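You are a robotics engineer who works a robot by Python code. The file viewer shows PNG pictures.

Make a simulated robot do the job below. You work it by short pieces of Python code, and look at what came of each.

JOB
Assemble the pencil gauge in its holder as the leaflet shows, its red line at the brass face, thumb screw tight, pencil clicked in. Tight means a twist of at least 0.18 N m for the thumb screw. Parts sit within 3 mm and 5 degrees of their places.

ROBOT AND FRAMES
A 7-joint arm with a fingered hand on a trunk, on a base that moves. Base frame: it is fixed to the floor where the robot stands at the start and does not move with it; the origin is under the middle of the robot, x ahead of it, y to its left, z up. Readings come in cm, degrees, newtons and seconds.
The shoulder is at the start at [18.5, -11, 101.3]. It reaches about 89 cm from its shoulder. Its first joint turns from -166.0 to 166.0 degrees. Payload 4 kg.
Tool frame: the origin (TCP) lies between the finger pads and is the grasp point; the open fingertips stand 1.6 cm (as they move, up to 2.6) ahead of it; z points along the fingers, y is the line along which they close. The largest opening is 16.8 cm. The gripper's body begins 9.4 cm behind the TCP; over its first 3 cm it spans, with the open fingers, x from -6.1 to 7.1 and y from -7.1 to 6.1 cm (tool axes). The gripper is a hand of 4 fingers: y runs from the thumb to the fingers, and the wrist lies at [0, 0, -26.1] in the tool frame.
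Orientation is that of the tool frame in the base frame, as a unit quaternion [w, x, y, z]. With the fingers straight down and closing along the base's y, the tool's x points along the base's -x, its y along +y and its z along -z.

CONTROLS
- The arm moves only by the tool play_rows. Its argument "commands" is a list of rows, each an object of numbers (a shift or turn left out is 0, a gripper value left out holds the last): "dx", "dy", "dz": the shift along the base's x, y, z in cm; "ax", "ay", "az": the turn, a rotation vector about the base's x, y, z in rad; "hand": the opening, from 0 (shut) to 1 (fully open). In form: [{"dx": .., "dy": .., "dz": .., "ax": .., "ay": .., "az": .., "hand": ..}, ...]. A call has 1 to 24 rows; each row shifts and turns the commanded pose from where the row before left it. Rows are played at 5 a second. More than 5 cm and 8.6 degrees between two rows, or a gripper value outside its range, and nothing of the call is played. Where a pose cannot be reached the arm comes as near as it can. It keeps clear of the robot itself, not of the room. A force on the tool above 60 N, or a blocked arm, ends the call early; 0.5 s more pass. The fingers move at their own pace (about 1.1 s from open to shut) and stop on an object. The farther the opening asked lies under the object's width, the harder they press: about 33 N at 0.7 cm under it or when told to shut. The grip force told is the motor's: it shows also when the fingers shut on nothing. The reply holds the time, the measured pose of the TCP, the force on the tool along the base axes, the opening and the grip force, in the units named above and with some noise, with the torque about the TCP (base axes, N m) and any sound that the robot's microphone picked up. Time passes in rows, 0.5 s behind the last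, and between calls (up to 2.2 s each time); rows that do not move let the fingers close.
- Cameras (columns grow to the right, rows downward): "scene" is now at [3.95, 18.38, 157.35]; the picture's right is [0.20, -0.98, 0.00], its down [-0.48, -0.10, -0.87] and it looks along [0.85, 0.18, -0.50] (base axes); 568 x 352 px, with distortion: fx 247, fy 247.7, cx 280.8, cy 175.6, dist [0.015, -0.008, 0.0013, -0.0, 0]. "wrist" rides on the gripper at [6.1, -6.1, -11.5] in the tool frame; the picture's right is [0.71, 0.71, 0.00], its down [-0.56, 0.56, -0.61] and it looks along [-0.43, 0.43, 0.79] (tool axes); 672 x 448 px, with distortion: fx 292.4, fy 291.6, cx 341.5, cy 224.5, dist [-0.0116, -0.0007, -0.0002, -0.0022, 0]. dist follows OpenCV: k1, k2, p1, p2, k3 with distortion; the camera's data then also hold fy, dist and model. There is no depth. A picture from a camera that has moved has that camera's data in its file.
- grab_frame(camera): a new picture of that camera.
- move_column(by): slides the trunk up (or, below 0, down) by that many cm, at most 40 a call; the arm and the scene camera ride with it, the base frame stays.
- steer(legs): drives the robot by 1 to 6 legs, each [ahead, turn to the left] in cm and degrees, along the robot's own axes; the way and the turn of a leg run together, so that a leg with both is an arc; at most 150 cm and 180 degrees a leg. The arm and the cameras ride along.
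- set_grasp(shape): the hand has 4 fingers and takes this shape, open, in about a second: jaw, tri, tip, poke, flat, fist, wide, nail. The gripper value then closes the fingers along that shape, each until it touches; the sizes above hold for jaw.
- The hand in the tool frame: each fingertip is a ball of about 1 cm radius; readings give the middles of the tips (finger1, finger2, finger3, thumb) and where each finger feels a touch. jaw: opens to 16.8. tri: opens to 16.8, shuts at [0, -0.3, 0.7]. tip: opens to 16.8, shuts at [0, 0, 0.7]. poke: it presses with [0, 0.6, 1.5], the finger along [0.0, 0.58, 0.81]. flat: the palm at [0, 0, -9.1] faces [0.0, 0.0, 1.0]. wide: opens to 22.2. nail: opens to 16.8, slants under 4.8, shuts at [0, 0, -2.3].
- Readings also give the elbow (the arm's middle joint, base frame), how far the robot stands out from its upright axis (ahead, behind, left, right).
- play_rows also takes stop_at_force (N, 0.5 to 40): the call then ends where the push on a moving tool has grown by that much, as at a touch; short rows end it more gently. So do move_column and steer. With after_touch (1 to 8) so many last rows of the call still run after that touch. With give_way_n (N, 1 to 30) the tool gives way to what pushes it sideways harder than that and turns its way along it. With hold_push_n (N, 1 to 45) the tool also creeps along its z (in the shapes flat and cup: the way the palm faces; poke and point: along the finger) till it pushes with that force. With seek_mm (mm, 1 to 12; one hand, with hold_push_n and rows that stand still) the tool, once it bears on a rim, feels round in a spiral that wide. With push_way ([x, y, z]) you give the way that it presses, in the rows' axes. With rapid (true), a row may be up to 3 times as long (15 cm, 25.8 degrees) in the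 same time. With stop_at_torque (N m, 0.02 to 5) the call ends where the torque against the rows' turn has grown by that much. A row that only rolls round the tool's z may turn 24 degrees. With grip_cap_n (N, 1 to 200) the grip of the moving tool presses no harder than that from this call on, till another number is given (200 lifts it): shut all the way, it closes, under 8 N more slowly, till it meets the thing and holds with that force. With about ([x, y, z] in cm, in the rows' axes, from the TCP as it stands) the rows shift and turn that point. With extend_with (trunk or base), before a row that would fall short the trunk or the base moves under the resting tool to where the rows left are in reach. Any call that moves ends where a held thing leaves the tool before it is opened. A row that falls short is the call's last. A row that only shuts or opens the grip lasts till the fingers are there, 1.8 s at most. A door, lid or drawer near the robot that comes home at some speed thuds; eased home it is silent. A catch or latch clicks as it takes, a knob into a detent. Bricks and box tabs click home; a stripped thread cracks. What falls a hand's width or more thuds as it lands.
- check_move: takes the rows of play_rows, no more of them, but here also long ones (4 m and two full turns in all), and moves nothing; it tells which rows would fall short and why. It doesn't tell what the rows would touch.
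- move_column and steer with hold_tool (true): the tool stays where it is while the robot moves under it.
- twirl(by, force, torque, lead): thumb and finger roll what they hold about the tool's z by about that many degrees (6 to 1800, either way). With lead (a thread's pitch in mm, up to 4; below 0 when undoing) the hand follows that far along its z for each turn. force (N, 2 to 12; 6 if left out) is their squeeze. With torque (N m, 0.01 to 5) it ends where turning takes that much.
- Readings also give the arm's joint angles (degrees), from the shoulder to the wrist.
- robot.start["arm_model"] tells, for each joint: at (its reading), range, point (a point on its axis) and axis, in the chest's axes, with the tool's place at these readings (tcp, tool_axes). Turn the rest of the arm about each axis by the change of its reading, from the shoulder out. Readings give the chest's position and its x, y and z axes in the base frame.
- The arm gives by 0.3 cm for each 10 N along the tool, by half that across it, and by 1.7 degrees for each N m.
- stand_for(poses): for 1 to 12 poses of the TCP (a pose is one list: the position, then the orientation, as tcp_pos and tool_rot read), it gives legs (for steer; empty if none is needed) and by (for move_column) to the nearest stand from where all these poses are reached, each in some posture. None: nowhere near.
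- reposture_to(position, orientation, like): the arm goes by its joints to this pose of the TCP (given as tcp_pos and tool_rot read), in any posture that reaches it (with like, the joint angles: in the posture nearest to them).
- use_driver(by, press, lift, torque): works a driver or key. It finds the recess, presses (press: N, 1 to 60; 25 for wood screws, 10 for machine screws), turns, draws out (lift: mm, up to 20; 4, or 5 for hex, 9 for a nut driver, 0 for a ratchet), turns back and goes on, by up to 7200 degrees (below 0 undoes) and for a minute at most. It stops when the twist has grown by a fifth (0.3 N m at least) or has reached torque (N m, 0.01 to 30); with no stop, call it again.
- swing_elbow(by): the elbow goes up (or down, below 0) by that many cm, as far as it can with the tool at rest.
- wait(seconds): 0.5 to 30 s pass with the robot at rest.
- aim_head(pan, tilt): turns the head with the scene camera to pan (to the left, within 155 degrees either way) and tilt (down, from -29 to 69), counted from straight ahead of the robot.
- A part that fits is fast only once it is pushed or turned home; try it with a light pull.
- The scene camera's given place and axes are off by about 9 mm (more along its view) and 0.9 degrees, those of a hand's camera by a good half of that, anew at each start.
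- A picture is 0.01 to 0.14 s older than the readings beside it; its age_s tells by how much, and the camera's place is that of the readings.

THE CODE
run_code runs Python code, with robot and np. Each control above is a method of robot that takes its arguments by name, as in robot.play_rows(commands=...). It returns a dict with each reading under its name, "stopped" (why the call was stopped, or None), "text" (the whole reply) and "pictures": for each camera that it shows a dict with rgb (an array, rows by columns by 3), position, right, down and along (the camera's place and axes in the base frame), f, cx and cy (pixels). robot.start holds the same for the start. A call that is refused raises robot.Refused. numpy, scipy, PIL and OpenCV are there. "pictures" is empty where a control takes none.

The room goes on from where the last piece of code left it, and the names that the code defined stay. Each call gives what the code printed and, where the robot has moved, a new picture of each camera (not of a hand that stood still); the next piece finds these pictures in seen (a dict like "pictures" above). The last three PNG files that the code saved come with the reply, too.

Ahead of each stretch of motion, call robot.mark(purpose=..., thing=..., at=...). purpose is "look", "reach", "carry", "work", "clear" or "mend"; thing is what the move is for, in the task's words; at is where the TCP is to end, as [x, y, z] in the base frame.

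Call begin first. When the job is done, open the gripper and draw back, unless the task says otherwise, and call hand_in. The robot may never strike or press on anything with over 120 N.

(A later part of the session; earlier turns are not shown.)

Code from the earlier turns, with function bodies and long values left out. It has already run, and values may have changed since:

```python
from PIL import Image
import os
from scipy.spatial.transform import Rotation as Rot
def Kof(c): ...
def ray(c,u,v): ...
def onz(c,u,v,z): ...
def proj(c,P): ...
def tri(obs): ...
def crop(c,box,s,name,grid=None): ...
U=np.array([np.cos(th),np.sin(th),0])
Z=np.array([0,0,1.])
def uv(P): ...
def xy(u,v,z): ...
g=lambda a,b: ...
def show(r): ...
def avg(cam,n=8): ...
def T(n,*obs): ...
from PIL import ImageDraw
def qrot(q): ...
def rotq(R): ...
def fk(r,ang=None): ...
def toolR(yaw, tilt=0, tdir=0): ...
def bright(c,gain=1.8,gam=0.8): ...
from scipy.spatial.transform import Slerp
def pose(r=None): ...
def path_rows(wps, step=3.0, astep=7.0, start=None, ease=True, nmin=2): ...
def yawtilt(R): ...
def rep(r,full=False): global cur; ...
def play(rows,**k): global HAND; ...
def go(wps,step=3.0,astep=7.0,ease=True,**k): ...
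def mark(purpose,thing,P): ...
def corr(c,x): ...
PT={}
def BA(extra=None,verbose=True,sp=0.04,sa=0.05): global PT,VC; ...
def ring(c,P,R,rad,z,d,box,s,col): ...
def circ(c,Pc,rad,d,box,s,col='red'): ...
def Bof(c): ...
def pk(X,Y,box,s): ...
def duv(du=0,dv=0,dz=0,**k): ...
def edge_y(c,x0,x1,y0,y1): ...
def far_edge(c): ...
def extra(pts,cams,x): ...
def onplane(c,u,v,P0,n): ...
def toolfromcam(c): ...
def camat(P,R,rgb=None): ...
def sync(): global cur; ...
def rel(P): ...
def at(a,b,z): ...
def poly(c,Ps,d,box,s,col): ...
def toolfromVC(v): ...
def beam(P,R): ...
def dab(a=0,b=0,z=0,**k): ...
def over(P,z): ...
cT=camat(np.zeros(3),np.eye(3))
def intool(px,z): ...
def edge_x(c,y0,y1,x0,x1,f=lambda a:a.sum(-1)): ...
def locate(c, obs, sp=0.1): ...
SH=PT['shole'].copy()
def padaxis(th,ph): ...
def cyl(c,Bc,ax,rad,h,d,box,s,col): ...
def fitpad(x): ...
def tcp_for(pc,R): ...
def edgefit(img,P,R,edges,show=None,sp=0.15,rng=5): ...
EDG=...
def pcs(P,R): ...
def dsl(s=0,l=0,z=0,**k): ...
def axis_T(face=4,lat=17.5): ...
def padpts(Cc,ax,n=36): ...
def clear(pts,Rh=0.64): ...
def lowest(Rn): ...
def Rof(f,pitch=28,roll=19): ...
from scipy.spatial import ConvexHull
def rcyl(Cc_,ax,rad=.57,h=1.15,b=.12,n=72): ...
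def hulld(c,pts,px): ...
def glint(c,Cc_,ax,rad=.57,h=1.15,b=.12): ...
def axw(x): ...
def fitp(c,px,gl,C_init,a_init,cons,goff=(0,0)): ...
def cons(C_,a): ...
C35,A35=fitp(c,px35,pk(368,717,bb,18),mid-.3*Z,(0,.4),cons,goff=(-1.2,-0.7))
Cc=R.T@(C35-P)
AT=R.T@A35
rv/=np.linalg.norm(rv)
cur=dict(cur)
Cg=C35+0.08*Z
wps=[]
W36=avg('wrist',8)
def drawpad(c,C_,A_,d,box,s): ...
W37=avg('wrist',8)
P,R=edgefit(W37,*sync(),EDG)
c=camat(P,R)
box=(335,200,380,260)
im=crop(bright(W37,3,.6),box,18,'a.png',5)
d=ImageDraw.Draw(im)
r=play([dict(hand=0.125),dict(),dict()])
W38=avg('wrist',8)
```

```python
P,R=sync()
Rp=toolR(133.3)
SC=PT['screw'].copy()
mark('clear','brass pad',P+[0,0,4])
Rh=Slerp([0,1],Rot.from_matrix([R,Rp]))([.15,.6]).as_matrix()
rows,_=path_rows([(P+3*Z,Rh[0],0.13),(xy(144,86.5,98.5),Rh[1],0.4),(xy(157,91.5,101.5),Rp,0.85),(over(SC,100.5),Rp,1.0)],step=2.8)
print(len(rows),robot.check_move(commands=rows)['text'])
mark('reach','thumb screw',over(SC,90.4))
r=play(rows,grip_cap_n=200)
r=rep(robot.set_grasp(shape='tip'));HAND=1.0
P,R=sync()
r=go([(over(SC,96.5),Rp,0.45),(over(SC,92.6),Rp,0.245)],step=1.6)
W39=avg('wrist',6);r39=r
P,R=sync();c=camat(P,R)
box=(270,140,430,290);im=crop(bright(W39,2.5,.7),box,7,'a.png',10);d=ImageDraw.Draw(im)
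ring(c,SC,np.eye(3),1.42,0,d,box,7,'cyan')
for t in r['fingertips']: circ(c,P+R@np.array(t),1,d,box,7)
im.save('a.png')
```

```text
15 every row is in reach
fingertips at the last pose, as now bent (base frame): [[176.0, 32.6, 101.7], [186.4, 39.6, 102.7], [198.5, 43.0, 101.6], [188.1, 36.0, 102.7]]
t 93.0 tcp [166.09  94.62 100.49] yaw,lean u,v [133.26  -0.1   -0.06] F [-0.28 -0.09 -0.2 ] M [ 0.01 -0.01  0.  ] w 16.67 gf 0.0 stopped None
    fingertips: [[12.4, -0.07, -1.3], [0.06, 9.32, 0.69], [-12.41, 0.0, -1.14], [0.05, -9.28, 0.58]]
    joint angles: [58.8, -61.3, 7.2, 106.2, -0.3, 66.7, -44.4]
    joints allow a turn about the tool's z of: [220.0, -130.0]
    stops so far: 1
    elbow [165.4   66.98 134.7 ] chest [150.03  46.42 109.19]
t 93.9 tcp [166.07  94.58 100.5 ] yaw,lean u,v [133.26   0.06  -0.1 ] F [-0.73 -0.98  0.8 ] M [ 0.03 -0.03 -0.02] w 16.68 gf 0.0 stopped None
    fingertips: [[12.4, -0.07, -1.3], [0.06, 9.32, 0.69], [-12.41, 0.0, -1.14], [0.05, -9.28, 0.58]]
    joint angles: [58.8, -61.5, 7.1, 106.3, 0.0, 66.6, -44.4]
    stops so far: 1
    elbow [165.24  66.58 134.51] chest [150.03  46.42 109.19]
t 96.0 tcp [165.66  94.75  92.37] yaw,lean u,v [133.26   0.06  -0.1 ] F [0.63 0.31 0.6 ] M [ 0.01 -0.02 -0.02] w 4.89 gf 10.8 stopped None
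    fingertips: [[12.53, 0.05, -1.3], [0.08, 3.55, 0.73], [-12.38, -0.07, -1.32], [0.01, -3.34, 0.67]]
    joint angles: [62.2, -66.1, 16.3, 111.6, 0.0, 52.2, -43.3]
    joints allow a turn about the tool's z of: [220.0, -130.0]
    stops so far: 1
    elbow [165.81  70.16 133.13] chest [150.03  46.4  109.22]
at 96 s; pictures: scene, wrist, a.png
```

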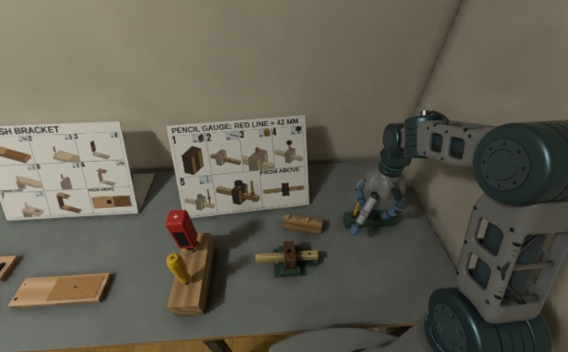

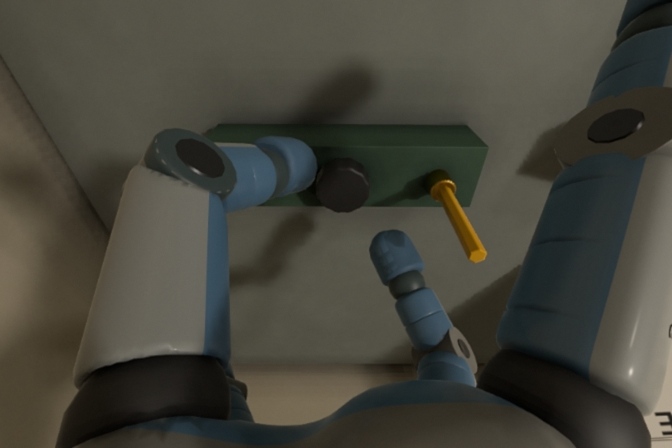

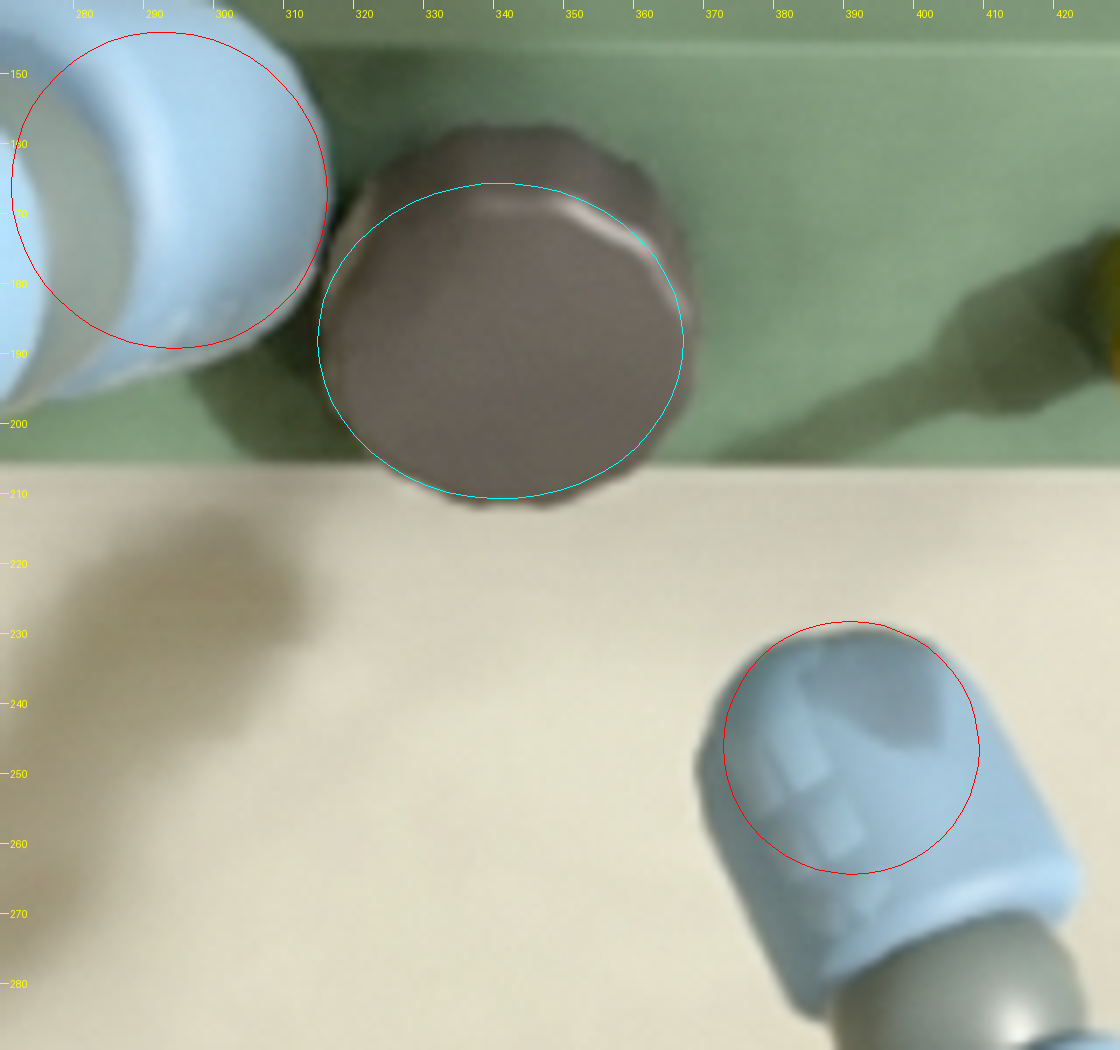

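```python
RK=[(PT['rtnr'],PT['rtnl']),(PT['rtfr'],PT['rtfl']),(PT['rtnl'],PT['rtfl']),(PT['rbnr'],PT['rbnl']),(PT['rbnl'],PT['rtnl'])]
P,R=edgefit(W39,*pose(),RK,sp=0.08);c=camat(P,R)
q=onz(c,342.2,189.8,SC[2]);print(uv(q),uv(SC),uv(P))
tg=over(q,90.75)+0.04*U   # the tool's axis shows 0.8 px to the right of the model
tg=over(q,90.75)+0.04*U*1
cur=dict(cur);cur['tcp_pos']=P;cur['tool_rot']=rotq(R)
d_=tg-P
r=play([dict(dx=float(d_[0]),dy=float(d_[1]),dz=float(d_[2]*.4)),dict(dz=float(d_[2]*.4)),dict(dz=float(d_[2]*.2)),dict(dz=-.2),dict(dz=-.15),dict(dz=-.12),dict(dz=-.1)],stop_at_force=2)
W40=avg('wrist',6);r40=r
P,R=edgefit(W40,*sync(),RK,sp=0.08);c=camat(P,R);print(uv(P))
box=(270,140,430,290);im=crop(bright(W40,2.5,.7),box,7,'a.png',10);d=ImageDraw.Draw(im)
ring(c,q,np.eye(3),1.42,0,d,box,7,'cyan')
for t in r['fingertips']: circ(c,P+R@np.array(t),1,d,box,7)
im.save('a.png');print(R.T@(q-P))
```

```text
edgefit shift [ 0.06 -0.01 -0.07] n 200 med|e| 0.11
[165.83  94.62  90.06] [165.83  94.65  90.06] [165.68  94.81  92.42]
t 98.5 tcp [165.85  94.62  90.36] yaw,lean u,v [133.26   0.     0.  ] F [-0.03  0.09  0.7 ] M [-0.02  0.03  0.04] w 4.13 gf 0.0 stopped stopped in row 7: the force on the tool changed by as much as was asked; the commanded pose now lies on the row's line, as far along as the tool got
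    fingertips: [[12.44, -0.04, -1.16], [0.04, 2.96, 0.75], [-12.37, 0.01, -1.22], [-0.01, -2.95, 0.6]]
    touch: [-, [0.25, 3.16, 1.83], -, -]
    joint angles: [62.4, -66.0, 18.5, 113.3, -0.1, 48.2, -43.5]
    joints allow a turn about the tool's z of: [220.0, -130.0]
    stops so far: 1
    stopped in row 7: the force on the tool changed by as much as was asked; the commanded pose now lies on the row's line, as far along as the tool got
    elbow [165.61  70.93 132.87] chest [150.03  46.42 109.22]
edgefit shift [-0.13  0.04 -0.05] n 189 med|e| 0.12
[165.81  94.64  90.3 ]
[-0.01 -0.03  0.24]
at 99 s; pictures: scene, wrist, a.png
```

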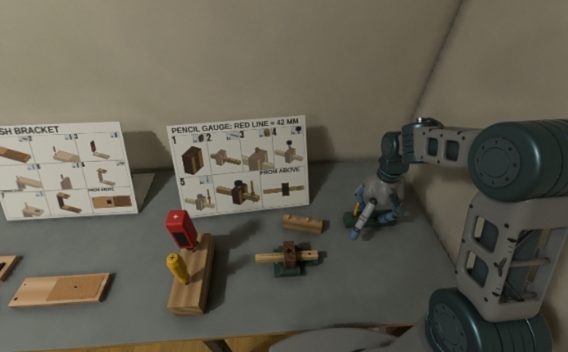

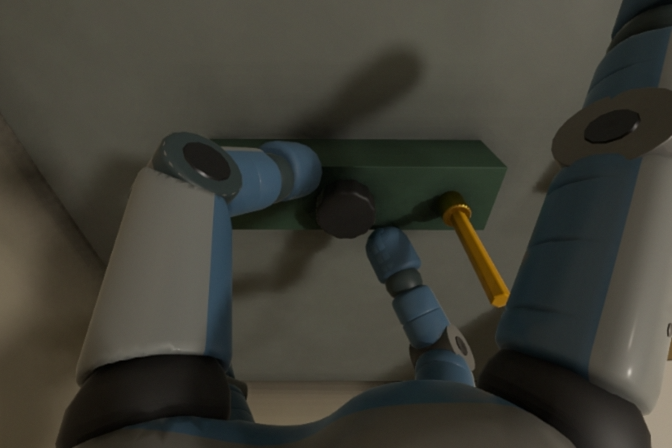

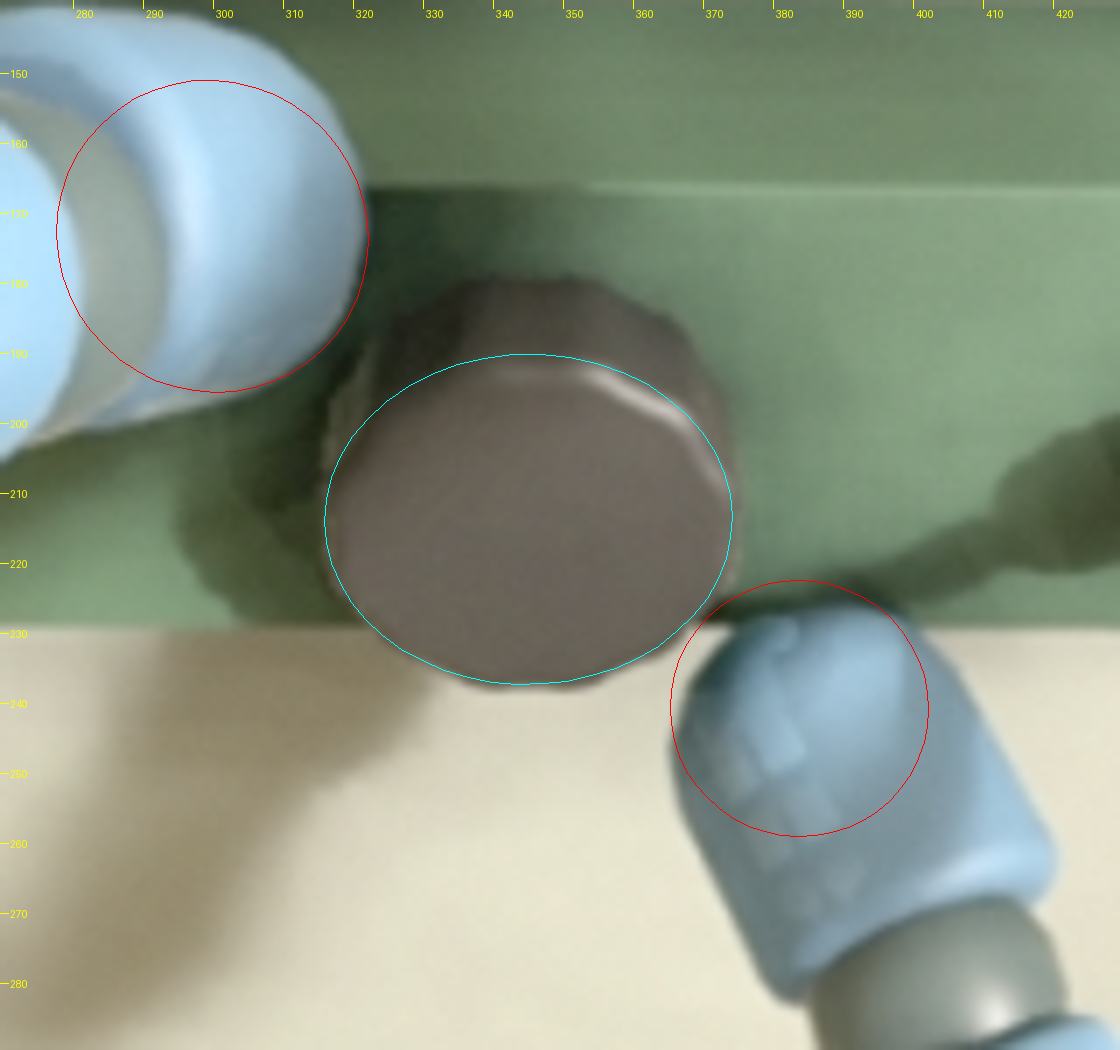

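```python
r=play([dict(hand=0.0,dz=-0.05),dict(dz=-0.05),dict(),dict()],grip_cap_n=8)
W41=avg('wrist',4);r41=r
tz=[t[2] for t in r['touch'] if not isinstance(t,str) and t is not None];print(tz)
if len(tz)==2 and min(tz)>0.38 and 2.2<r['gripper_width']<3.2:
    mark('carry','thumb screw',over(SH,95))
    r=play([dict(dz=.3),dict(dz=.6),dict(dz=.8),dict(dz=.8),dict(dz=.8),dict(dz=.7),dict(dz=.4)],stop_at_force=6)
W42=avg('wrist',6);r42=r
box=(290,140,400,260)
ims=[crop(bright(x,2.5,.7),box,6,'t.png',10) for x in (W41,W42)]
o_=Image.new('RGB',(660*2,720));[o_.paste(im,(660*i,0)) for i,im in enumerate(ims)];o_.save('b.png');os.remove('t.png')
```

```text
t 99.8 tcp [165.88  94.59  90.31] yaw,lean u,v [133.26   0.     0.  ] F [-0.44  1.01  0.  ] M [ 0.01  0.   -0.03] w 2.67 gf 8.1 stopped None
    mean force: [-0.43, 0.66, 1.94]
    fingertips: [[11.92, -0.02, -0.8], [-0.02, 2.16, 0.64], [-11.8, 0.0, -0.83], [-0.02, -2.1, 0.61]]
    touch: [-, [0.01, 1.52, 0.63], -, [-0.02, -1.44, 0.74]]
    joint angles: [62.5, -66.0, 18.6, 113.4, -0.1, 48.1, -43.5]
    joints allow a turn about the tool's z of: [220.0, -130.0]
    stops so far: 1
    elbow [165.61  70.93 132.87] chest [150.02  46.41 109.22]
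[0.63, 0.74]
t 102.1 tcp [165.99  94.73  94.67] yaw,lean u,v [133.26   0.06  -0.1 ] F [-0.16 -0.79 -1.1 ] M [-0.05  0.02  0.  ] w 2.61 gf 7.8 stopped None
    fingertips: [[9.76, 0.04, 0.48], [-0.02, 2.16, 0.64], [-9.84, 0.0, 0.46], [-0.02, -2.1, 0.61]]
    touch: [-, [0.03, 1.48, 0.74], -, [0.04, -1.43, 0.79]]
    joint angles: [61.6, -64.9, 13.2, 110.9, 0.0, 56.1, -43.8]
    joints allow a turn about the tool's z of: [220.0, -130.0]
    stops so far: 1
    elbow [165.57  68.8  134.05] chest [150.03  46.43 109.22]
at 102 s; pictures: scene, wrist, b.png
```

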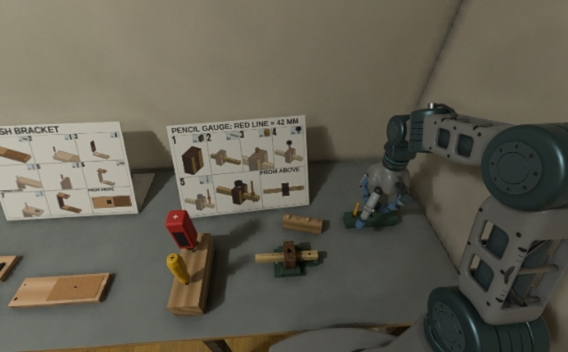

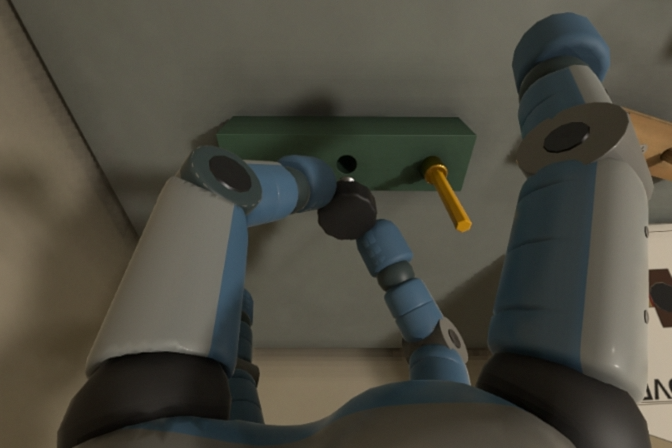

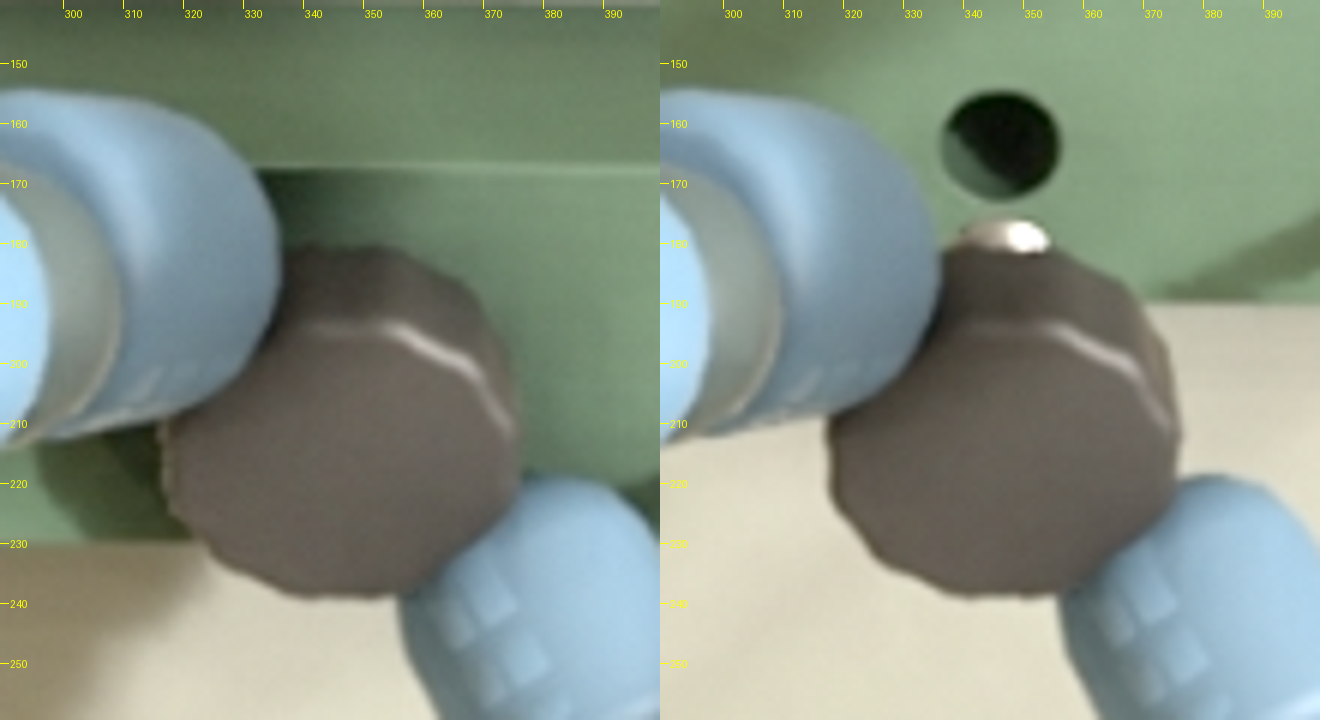

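```python
for rs in (0.4,0.5):
    for z in (3,3.5,4,4.5):
        print(rs,z,proj(cT,[[rs*.707,-rs*.707,z]])[0],end=' | ')
    print()
print('head top',intool((346.7,215.2),0.24))
sync()
rows,_=path_rows([(xy(164.5,90.5,98),None),(xy(155,86,98.5),None),(xy(142,83.7,98),None),(over(SH,97.2),None)],step=2.2)
r=play(rows)
W43=avg('wrist',8);r43=r
P,R=edgefit(W43,*sync(),EDG);c=camat(P,R);print(uv(P-SH),yawtilt(R))
box=(305,130,395,250);im=crop(bright(W43,3,.65),box,9,'a.png',10);d=ImageDraw.Draw(im)
ring(c,SH,np.eye(3),.64,0,d,box,9,'cyan');im.save('a.png')
```

```text
0.4 3 [344.97 180.44] | 0.4 3.5 [344.88 176.12] | 0.4 4 [344.79 172.  ] | 0.4 4.5 [344.71 168.07] | 
0.5 3 [344.99 178.85] | 0.5 3.5 [344.9  174.55] | 0.5 4 [344.81 170.46] | 0.5 4.5 [344.73 166.55] | 
head top [0.05 0.03 0.24]
t 106.0 tcp [138.37  83.01  97.2 ] yaw,lean u,v [133.26   0.06  -0.1 ] F [-0.25 -0.19  0.  ] M [-0.03  0.01 -0.02] w 2.6 gf 8.4 stopped None
    fingertips: [[9.76, 0.04, 0.48], [-0.02, 2.16, 0.64], [-9.84, 0.0, 0.46], [-0.02, -2.1, 0.61]]
    touch: [-, [0.02, 1.53, 0.72], -, [0.03, -1.38, 0.68]]
    joint angles: [35.8, -91.4, -2.1, 124.2, -0.1, 58.0, 8.5]
    joints allow a turn about the tool's z of: [160.0, -180.0]
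    stops so far: 1
    elbow [159.31  66.9  135.31] chest [150.03  46.42 109.22]
edgefit shift [ 0.05  0.05 -0.28] n 78 med|e| 0.33
[ 0.01 -0.32  5.13] [133.2   0.1  -0.1]
at 106 s; pictures: scene, wrist, a.png
```

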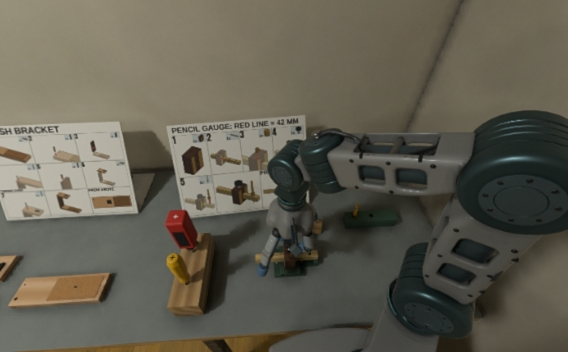

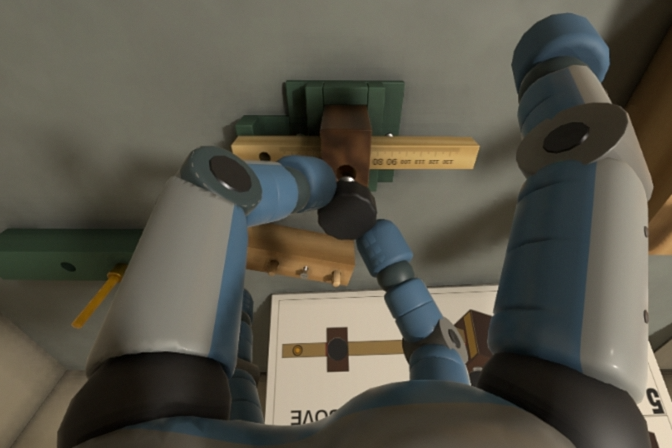

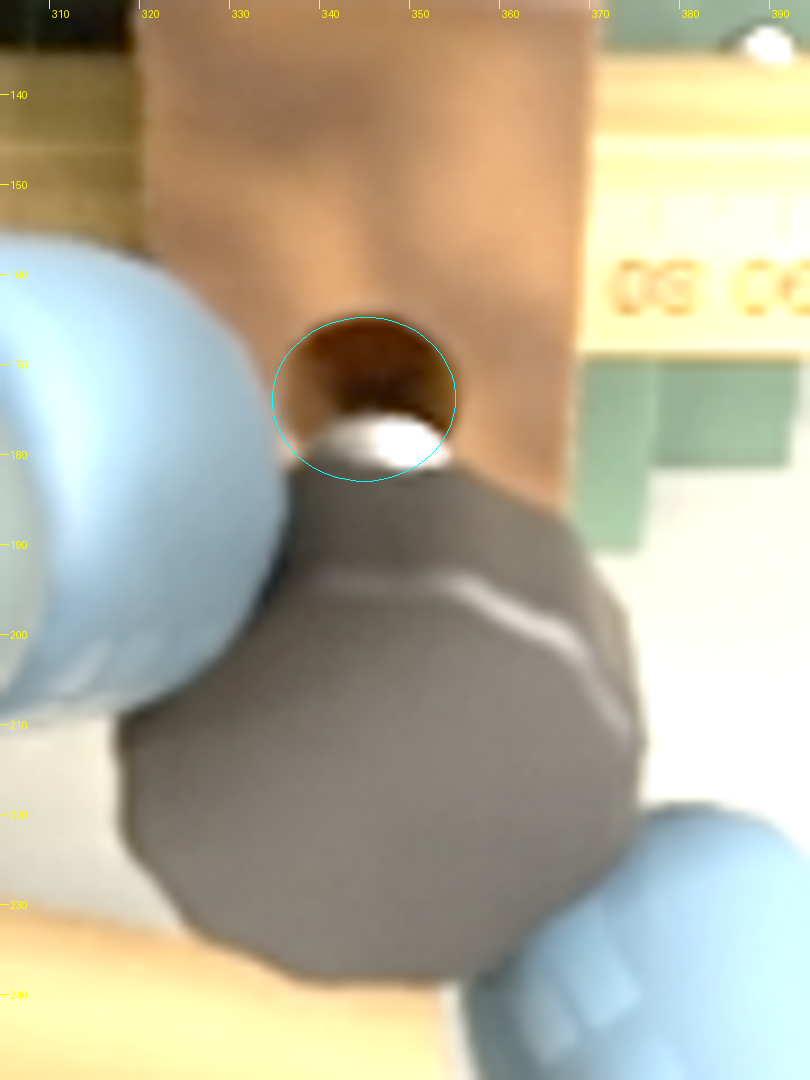

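```python
P,R=pose()
ST=intool((346.7,215.2),0.24);ST[2]=3.45
H_T=intool((345.0,173.8),P[2]-SH[2]);dlt=R@(H_T-ST);print(H_T,uv(dlt))
mark('work','thumb screw',over(SH,94.5))
dz_=dlt[2]+0.4
r=play([dict(dx=float(dlt[0]*.7),dy=float(dlt[1]*.7),dz=float(dz_*.35)),dict(dx=float(dlt[0]*.3),dy=float(dlt[1]*.3),dz=float(dz_*.4)),dict(dz=float(dz_*.25))],stop_at_force=2)
W44=avg('wrist',8);r44=r
P,R=edgefit(W44,*sync(),EDG,sp=0.05);c=camat(P,R);print('tip',uv(P+R@ST-SH))
box=(315,150,385,220);im=crop(bright(W44,3,.65),box,13,'a.png',5);d=ImageDraw.Draw(im)
ring(c,SH,np.eye(3),.64,0,d,box,13,'cyan');ring(c,P+R@ST,np.eye(3),.5,0,d,box,13,'red');im.save('a.png')
```

```text
[-0.3   0.36  5.41] [ 0.04  0.47 -1.96]
t 107.0 tcp [138.33  83.63  95.62] yaw,lean u,v [133.26  -0.04  -0.16] F [ 0.13 -0.38 -0.5 ] M [ 0.03 -0.02  0.01] w 2.6 gf 7.8 stopped None
    fingertips: [[9.76, 0.04, 0.48], [-0.02, 2.16, 0.64], [-9.84, 0.0, 0.46], [-0.02, -2.1, 0.61]]
    touch: [-, [0.01, 1.42, 0.75], -, [-0.01, -1.41, 0.72]]
    joint angles: [35.7, -90.5, 0.2, 125.0, -0.2, 54.9, 7.8]
    joints allow a turn about the tool's z of: [160.0, -180.0]
    stops so far: 1
    elbow [158.21  67.82 135.18] chest [150.02  46.42 109.22]
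edgefit shift [ 0.02 -0.04 -0.36] n 71 med|e| 0.17
tip [-0.15  0.17  0.06]
at 107 s; pictures: scene, wrist, a.png
```

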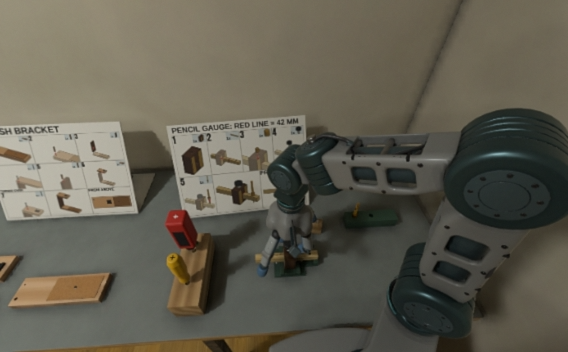

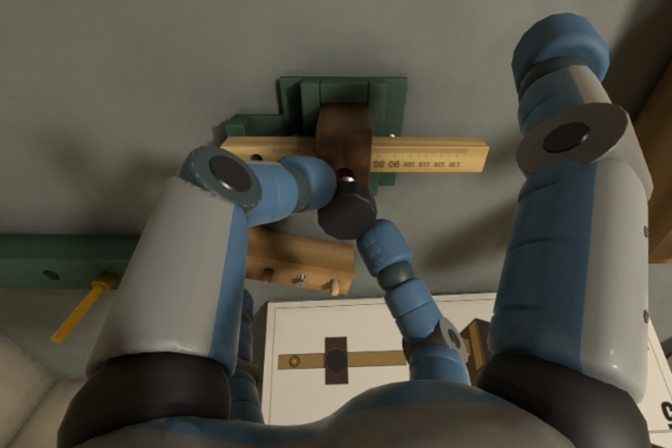

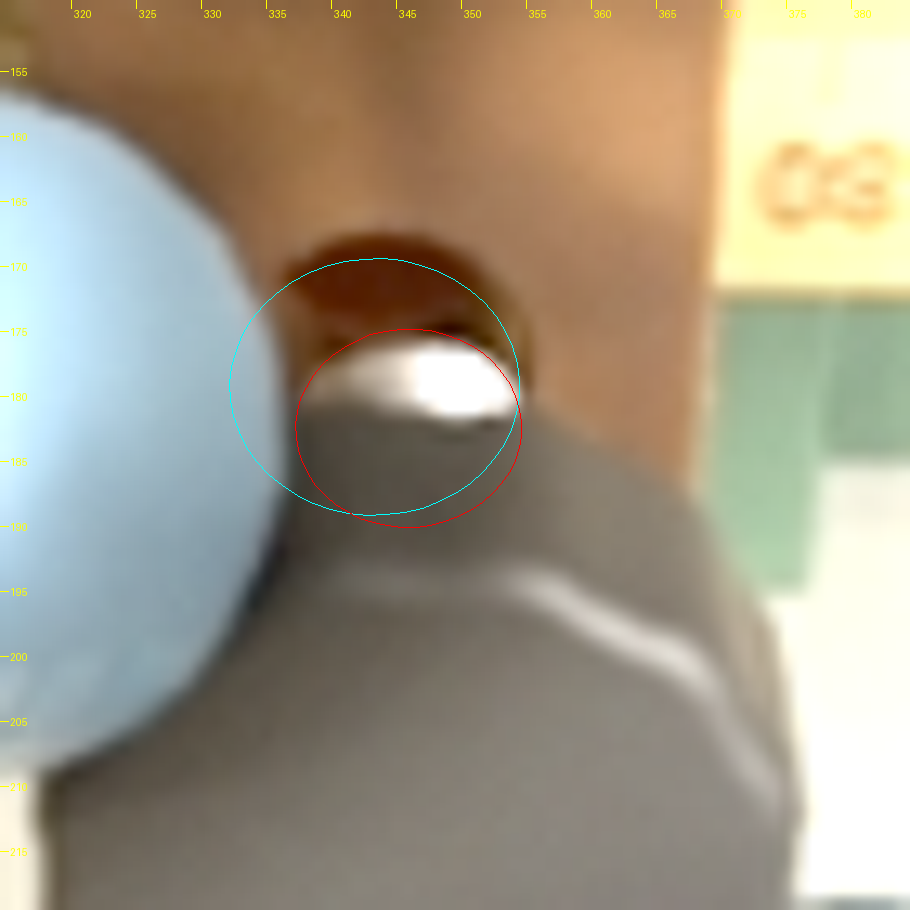

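```python
P,R=pose()
H_T=intool((344.2,177.2),P[2]-SH[2]);dlt=R@(H_T-ST);print(uv(dlt))
r=play([duv(0.13,-0.18,-0.1),duv(0,0,-0.12)]+[duv(0,0,-0.15)]*2+[duv(0,0,-0.2)]*8,stop_at_force=2.5)
W45=avg('wrist',8);r45=r
P,R=sync();c=camat(P,R);print('tip',uv(P+R@ST-SH))
box=(300,130,400,250);im=crop(bright(W45,3,.65),box,8,'a.png',5);d=ImageDraw.Draw(im)
ring(c,SH,np.eye(3),.64,0,d,box,8,'cyan');im.save('a.png')
```

```text
[ 0.09 -0.12 -0.42]
t 108.3 tcp [138.59  83.72  95.51] yaw,lean u,v [133.26  -0.04  -0.16] F [-0.16 -0.16  0.7 ] M [ 0.03 -0.01  0.01] w 2.61 gf 8.2 stopped stopped in row 4: the force on the tool changed by as much as was asked; the commanded pose now lies on the row's line, as far along as the tool got
    fingertips: [[9.76, 0.04, 0.48], [-0.02, 2.16, 0.64], [-9.84, 0.0, 0.46], [-0.02, -2.1, 0.61]]
    touch: [-, [-0.01, 1.47, 0.73], -, [-0.13, -1.38, 0.76]]
    joint angles: [35.9, -90.4, 0.2, 125.4, -0.2, 54.4, 7.5]
    joints allow a turn about the tool's z of: [160.0, -180.0]
    stops so far: 1
    stopped in row 4: the force on the tool changed by as much as was asked; the commanded pose now lies on the row's line, as far along as the tool got
    elbow [158.32  67.54 135.62] chest [150.03  46.4  109.22]
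tip [0.09 0.22 0.24]
at 108 s; pictures: scene, wrist, a.png
```

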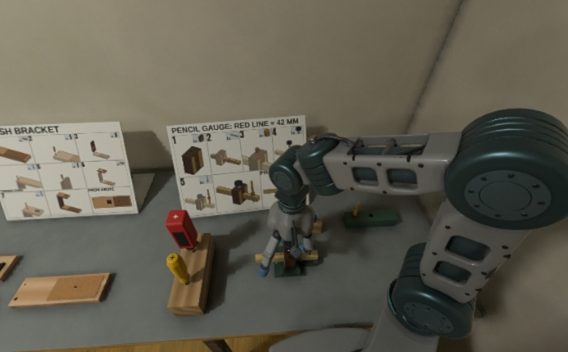

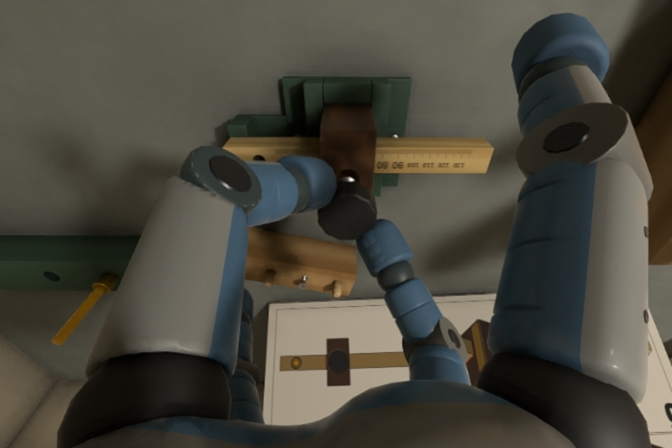

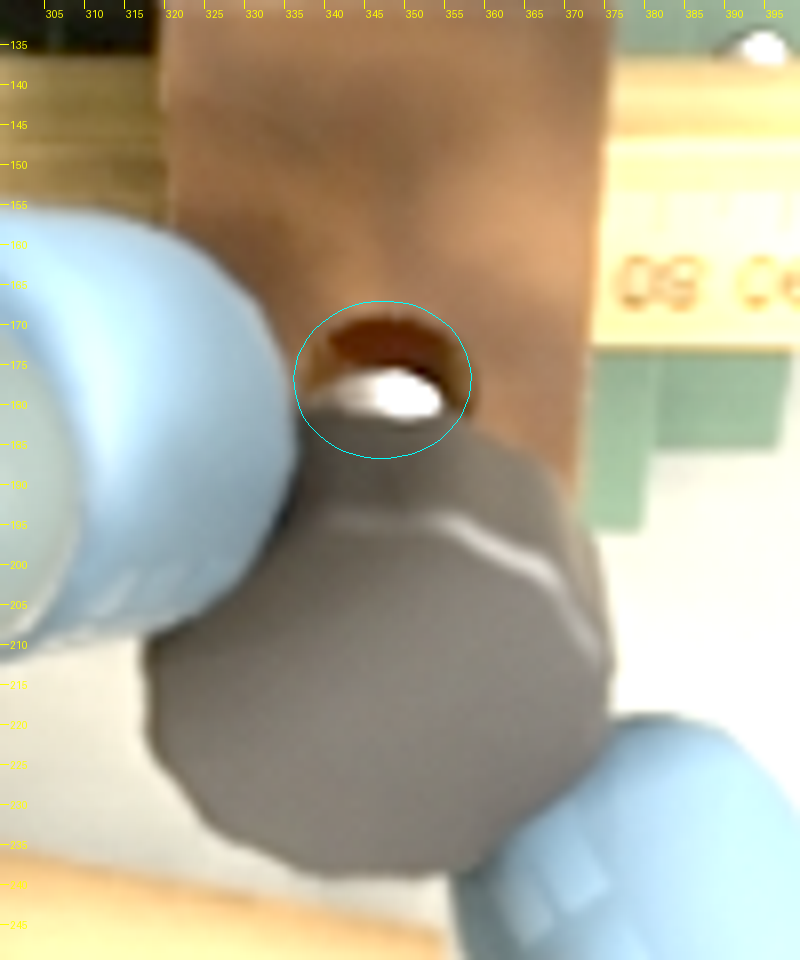

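```python
r=play([duv(-0.02,-0.08,0.12),duv(-0.05,-0.17,0),dict()])
W46=avg('wrist',8);r46=r
P,R=sync();c=camat(P,R);print('tip',uv(P+R@ST-SH))
box=(315,150,385,220);im=crop(bright(W46,3,.65),box,13,'a.png',5);d=ImageDraw.Draw(im)
ring(c,SH,np.eye(3),.64,0,d,box,13,'cyan');im.save('a.png')
```

```text
t 109.2 tcp [138.55  83.43  95.53] yaw,lean u,v [133.26  -0.04  -0.16] F [ 0.6   0.73 -0.4 ] M [0.   0.   0.02] w 2.6 gf 8.1 stopped None
    fingertips: [[9.76, 0.04, 0.48], [-0.02, 2.16, 0.64], [-9.84, 0.0, 0.46], [-0.02, -2.1, 0.61]]
    touch: [-, [0.0, 1.51, 0.67], -, [-0.08, -1.38, 0.69]]
    joint angles: [35.7, -90.9, -0.1, 125.7, -0.1, 54.5, 8.1]
    joints allow a turn about the tool's z of: [160.0, -180.0]
    stops so far: 1
    elbow [157.93  67.5  135.26] chest [150.02  46.41 109.22]
tip [ 0.01 -0.06  0.3 ]
at 109 s; pictures: scene, wrist, a.png
```

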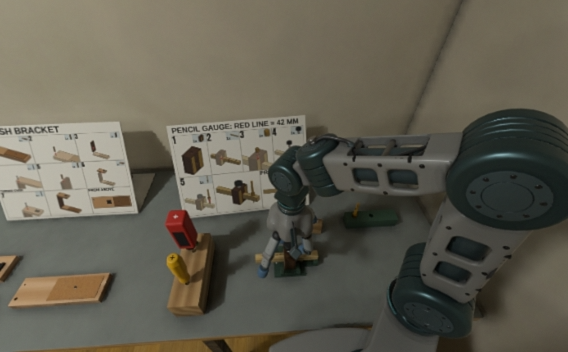

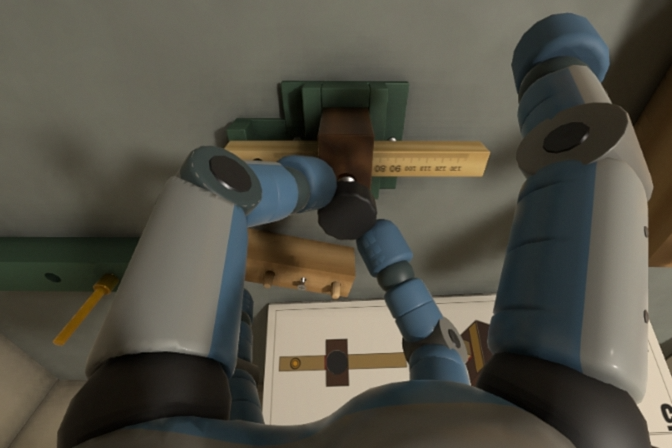

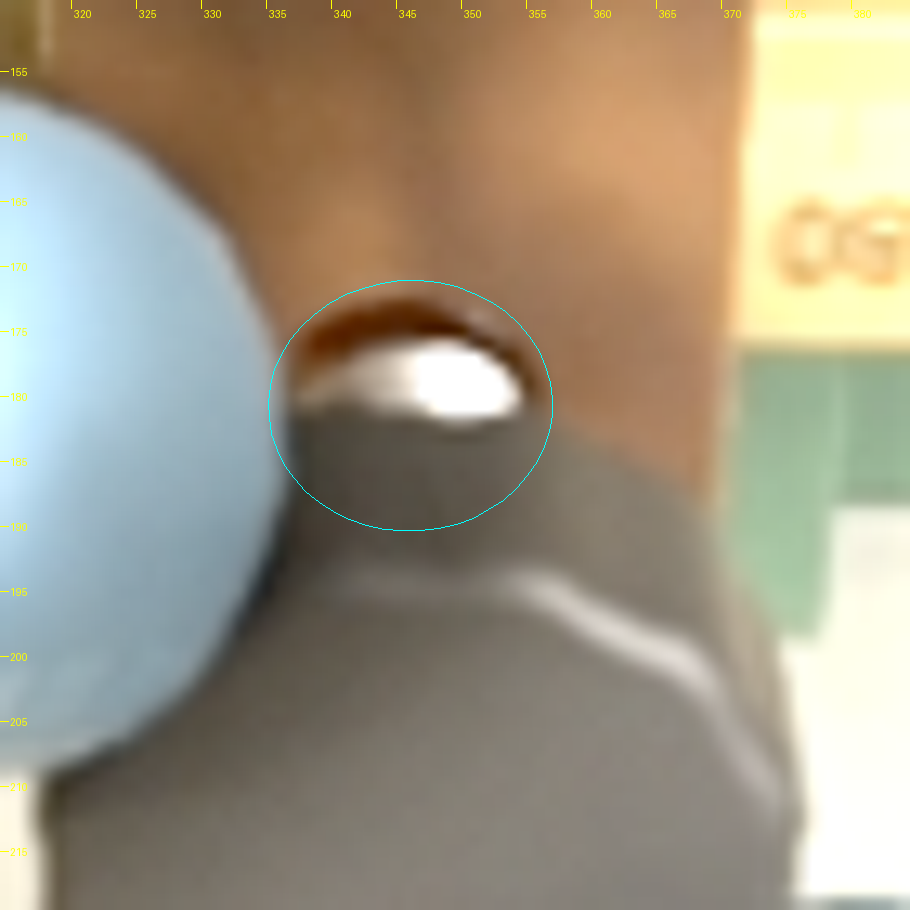

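```python
r=play([duv(0.03,0,-0.12)]+[duv(0,0,-0.15)]*2+[duv(0,0,-0.2)]*8,stop_at_force=3)
W47=avg('wrist',8);r47=r
P,R=sync();c=camat(P,R);print('tcp',uv(P-SH))
box=(300,130,400,250);im=crop(bright(W47,3,.65),box,8,'a.png',5);d=ImageDraw.Draw(im)
ring(c,SH,np.eye(3),.64,0,d,box,8,'cyan');im.save('a.png')
```

```text
t 111.0 tcp [138.53  83.51  94.96] yaw,lean u,v [133.26  -0.1   -0.06] F [ 0.09 -0.28 -0.2 ] M [-0.    0.04 -0.01] w 2.6 gf 8.2 stopped stopped in row 7: the force on the tool changed by as much as was asked; the commanded pose now lies on the row's line, as far along as the tool got
    fingertips: [[9.76, 0.04, 0.48], [-0.02, 2.16, 0.64], [-9.84, 0.0, 0.46], [-0.02, -2.1, 0.61]]
    touch: [-, [0.07, 1.56, 0.75], -, [-0.02, -1.32, 0.73]]
    joint angles: [35.7, -90.7, 0.6, 126.4, -0.2, 53.0, 7.9]
    joints allow a turn about the tool's z of: [160.0, -180.0]
    stops so far: 1
    stopped in row 7: the force on the tool changed by as much as was asked; the commanded pose now lies on the row's line, as far along as the tool got
    elbow [157.85  67.72 135.34] chest [150.02  46.41 109.22]
tcp [0.08 0.02 3.13]
at 111 s; pictures: scene, wrist, a.png
```

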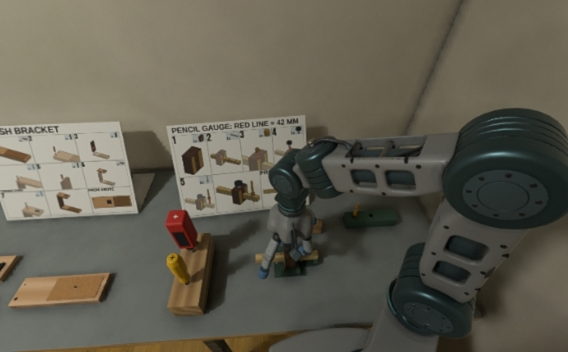

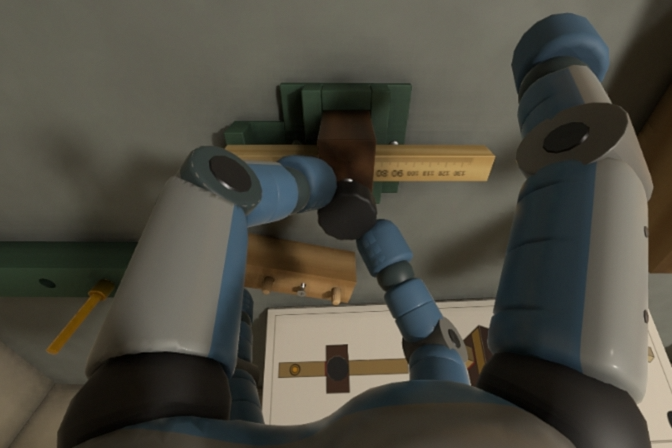

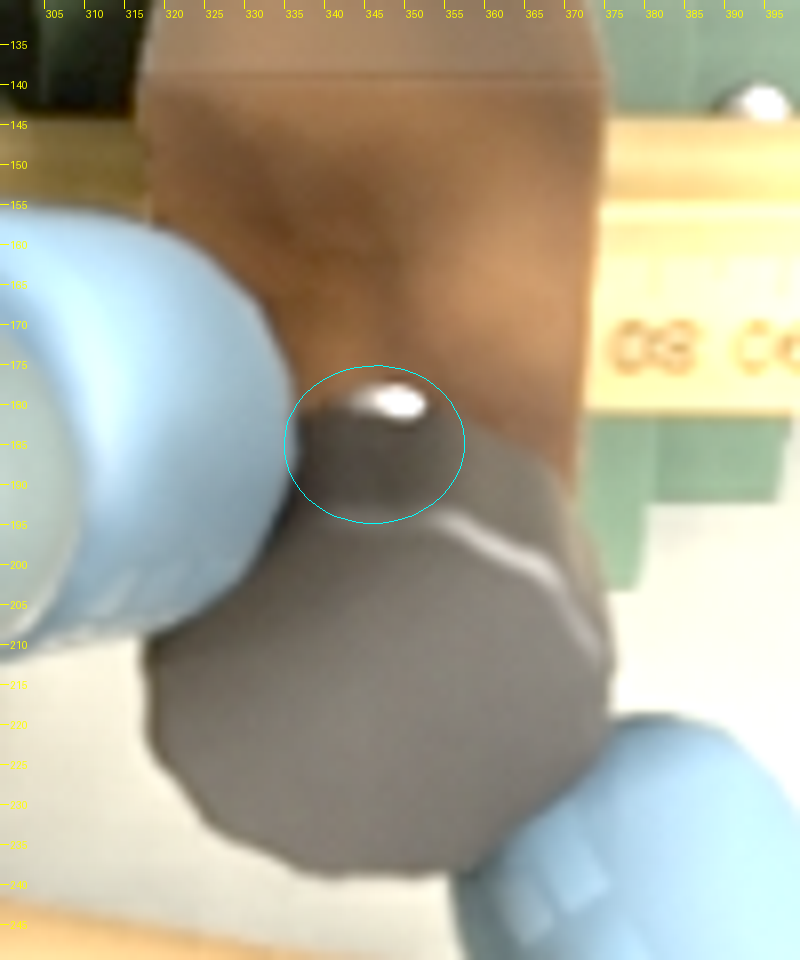

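```python
mark('work','thumb screw',pose()[0]-0.85*Z)
r=rep(robot.twirl(by=180,force=8,torque=0.22,lead=1.5))
W48=avg('wrist',6);r48=r
P,R=sync();c=camat(P,R);print('tcp',uv(P-SH))
box=(290,130,410,260);im=crop(bright(W48,3,.65),box,8,'a.png',10);d=ImageDraw.Draw(im)
ring(c,SH,np.eye(3),.64,0,d,box,8,'cyan');im.save('a.png')
```

```text
t 128.9 tcp [138.62  83.47  94.71] yaw,lean u,v [132.9   -0.1   -0.06] F [0.22 0.28 0.  ] M [-0.02  0.02  0.  ] w 3.59 gf 0.1 stopped None
    mean force: [-0.07, 0.11, -0.29]
    fingertips: [[12.44, 0.01, -1.25], [0.07, 2.73, 0.7], [-12.36, 0.07, -1.34], [-0.01, -2.84, 0.68]]
    joint angles: [29.3, -84.0, -3.1, 130.7, -0.1, 52.3, 7.9]
    stops so far: 1
    fingers rolled: 180.0
    strokes: 3
    elbow [157.78  67.9  135.33] chest [150.02  46.41 109.22]
tcp [ 0.15 -0.01  2.92]
at 129 s; pictures: scene, wrist, a.png
```

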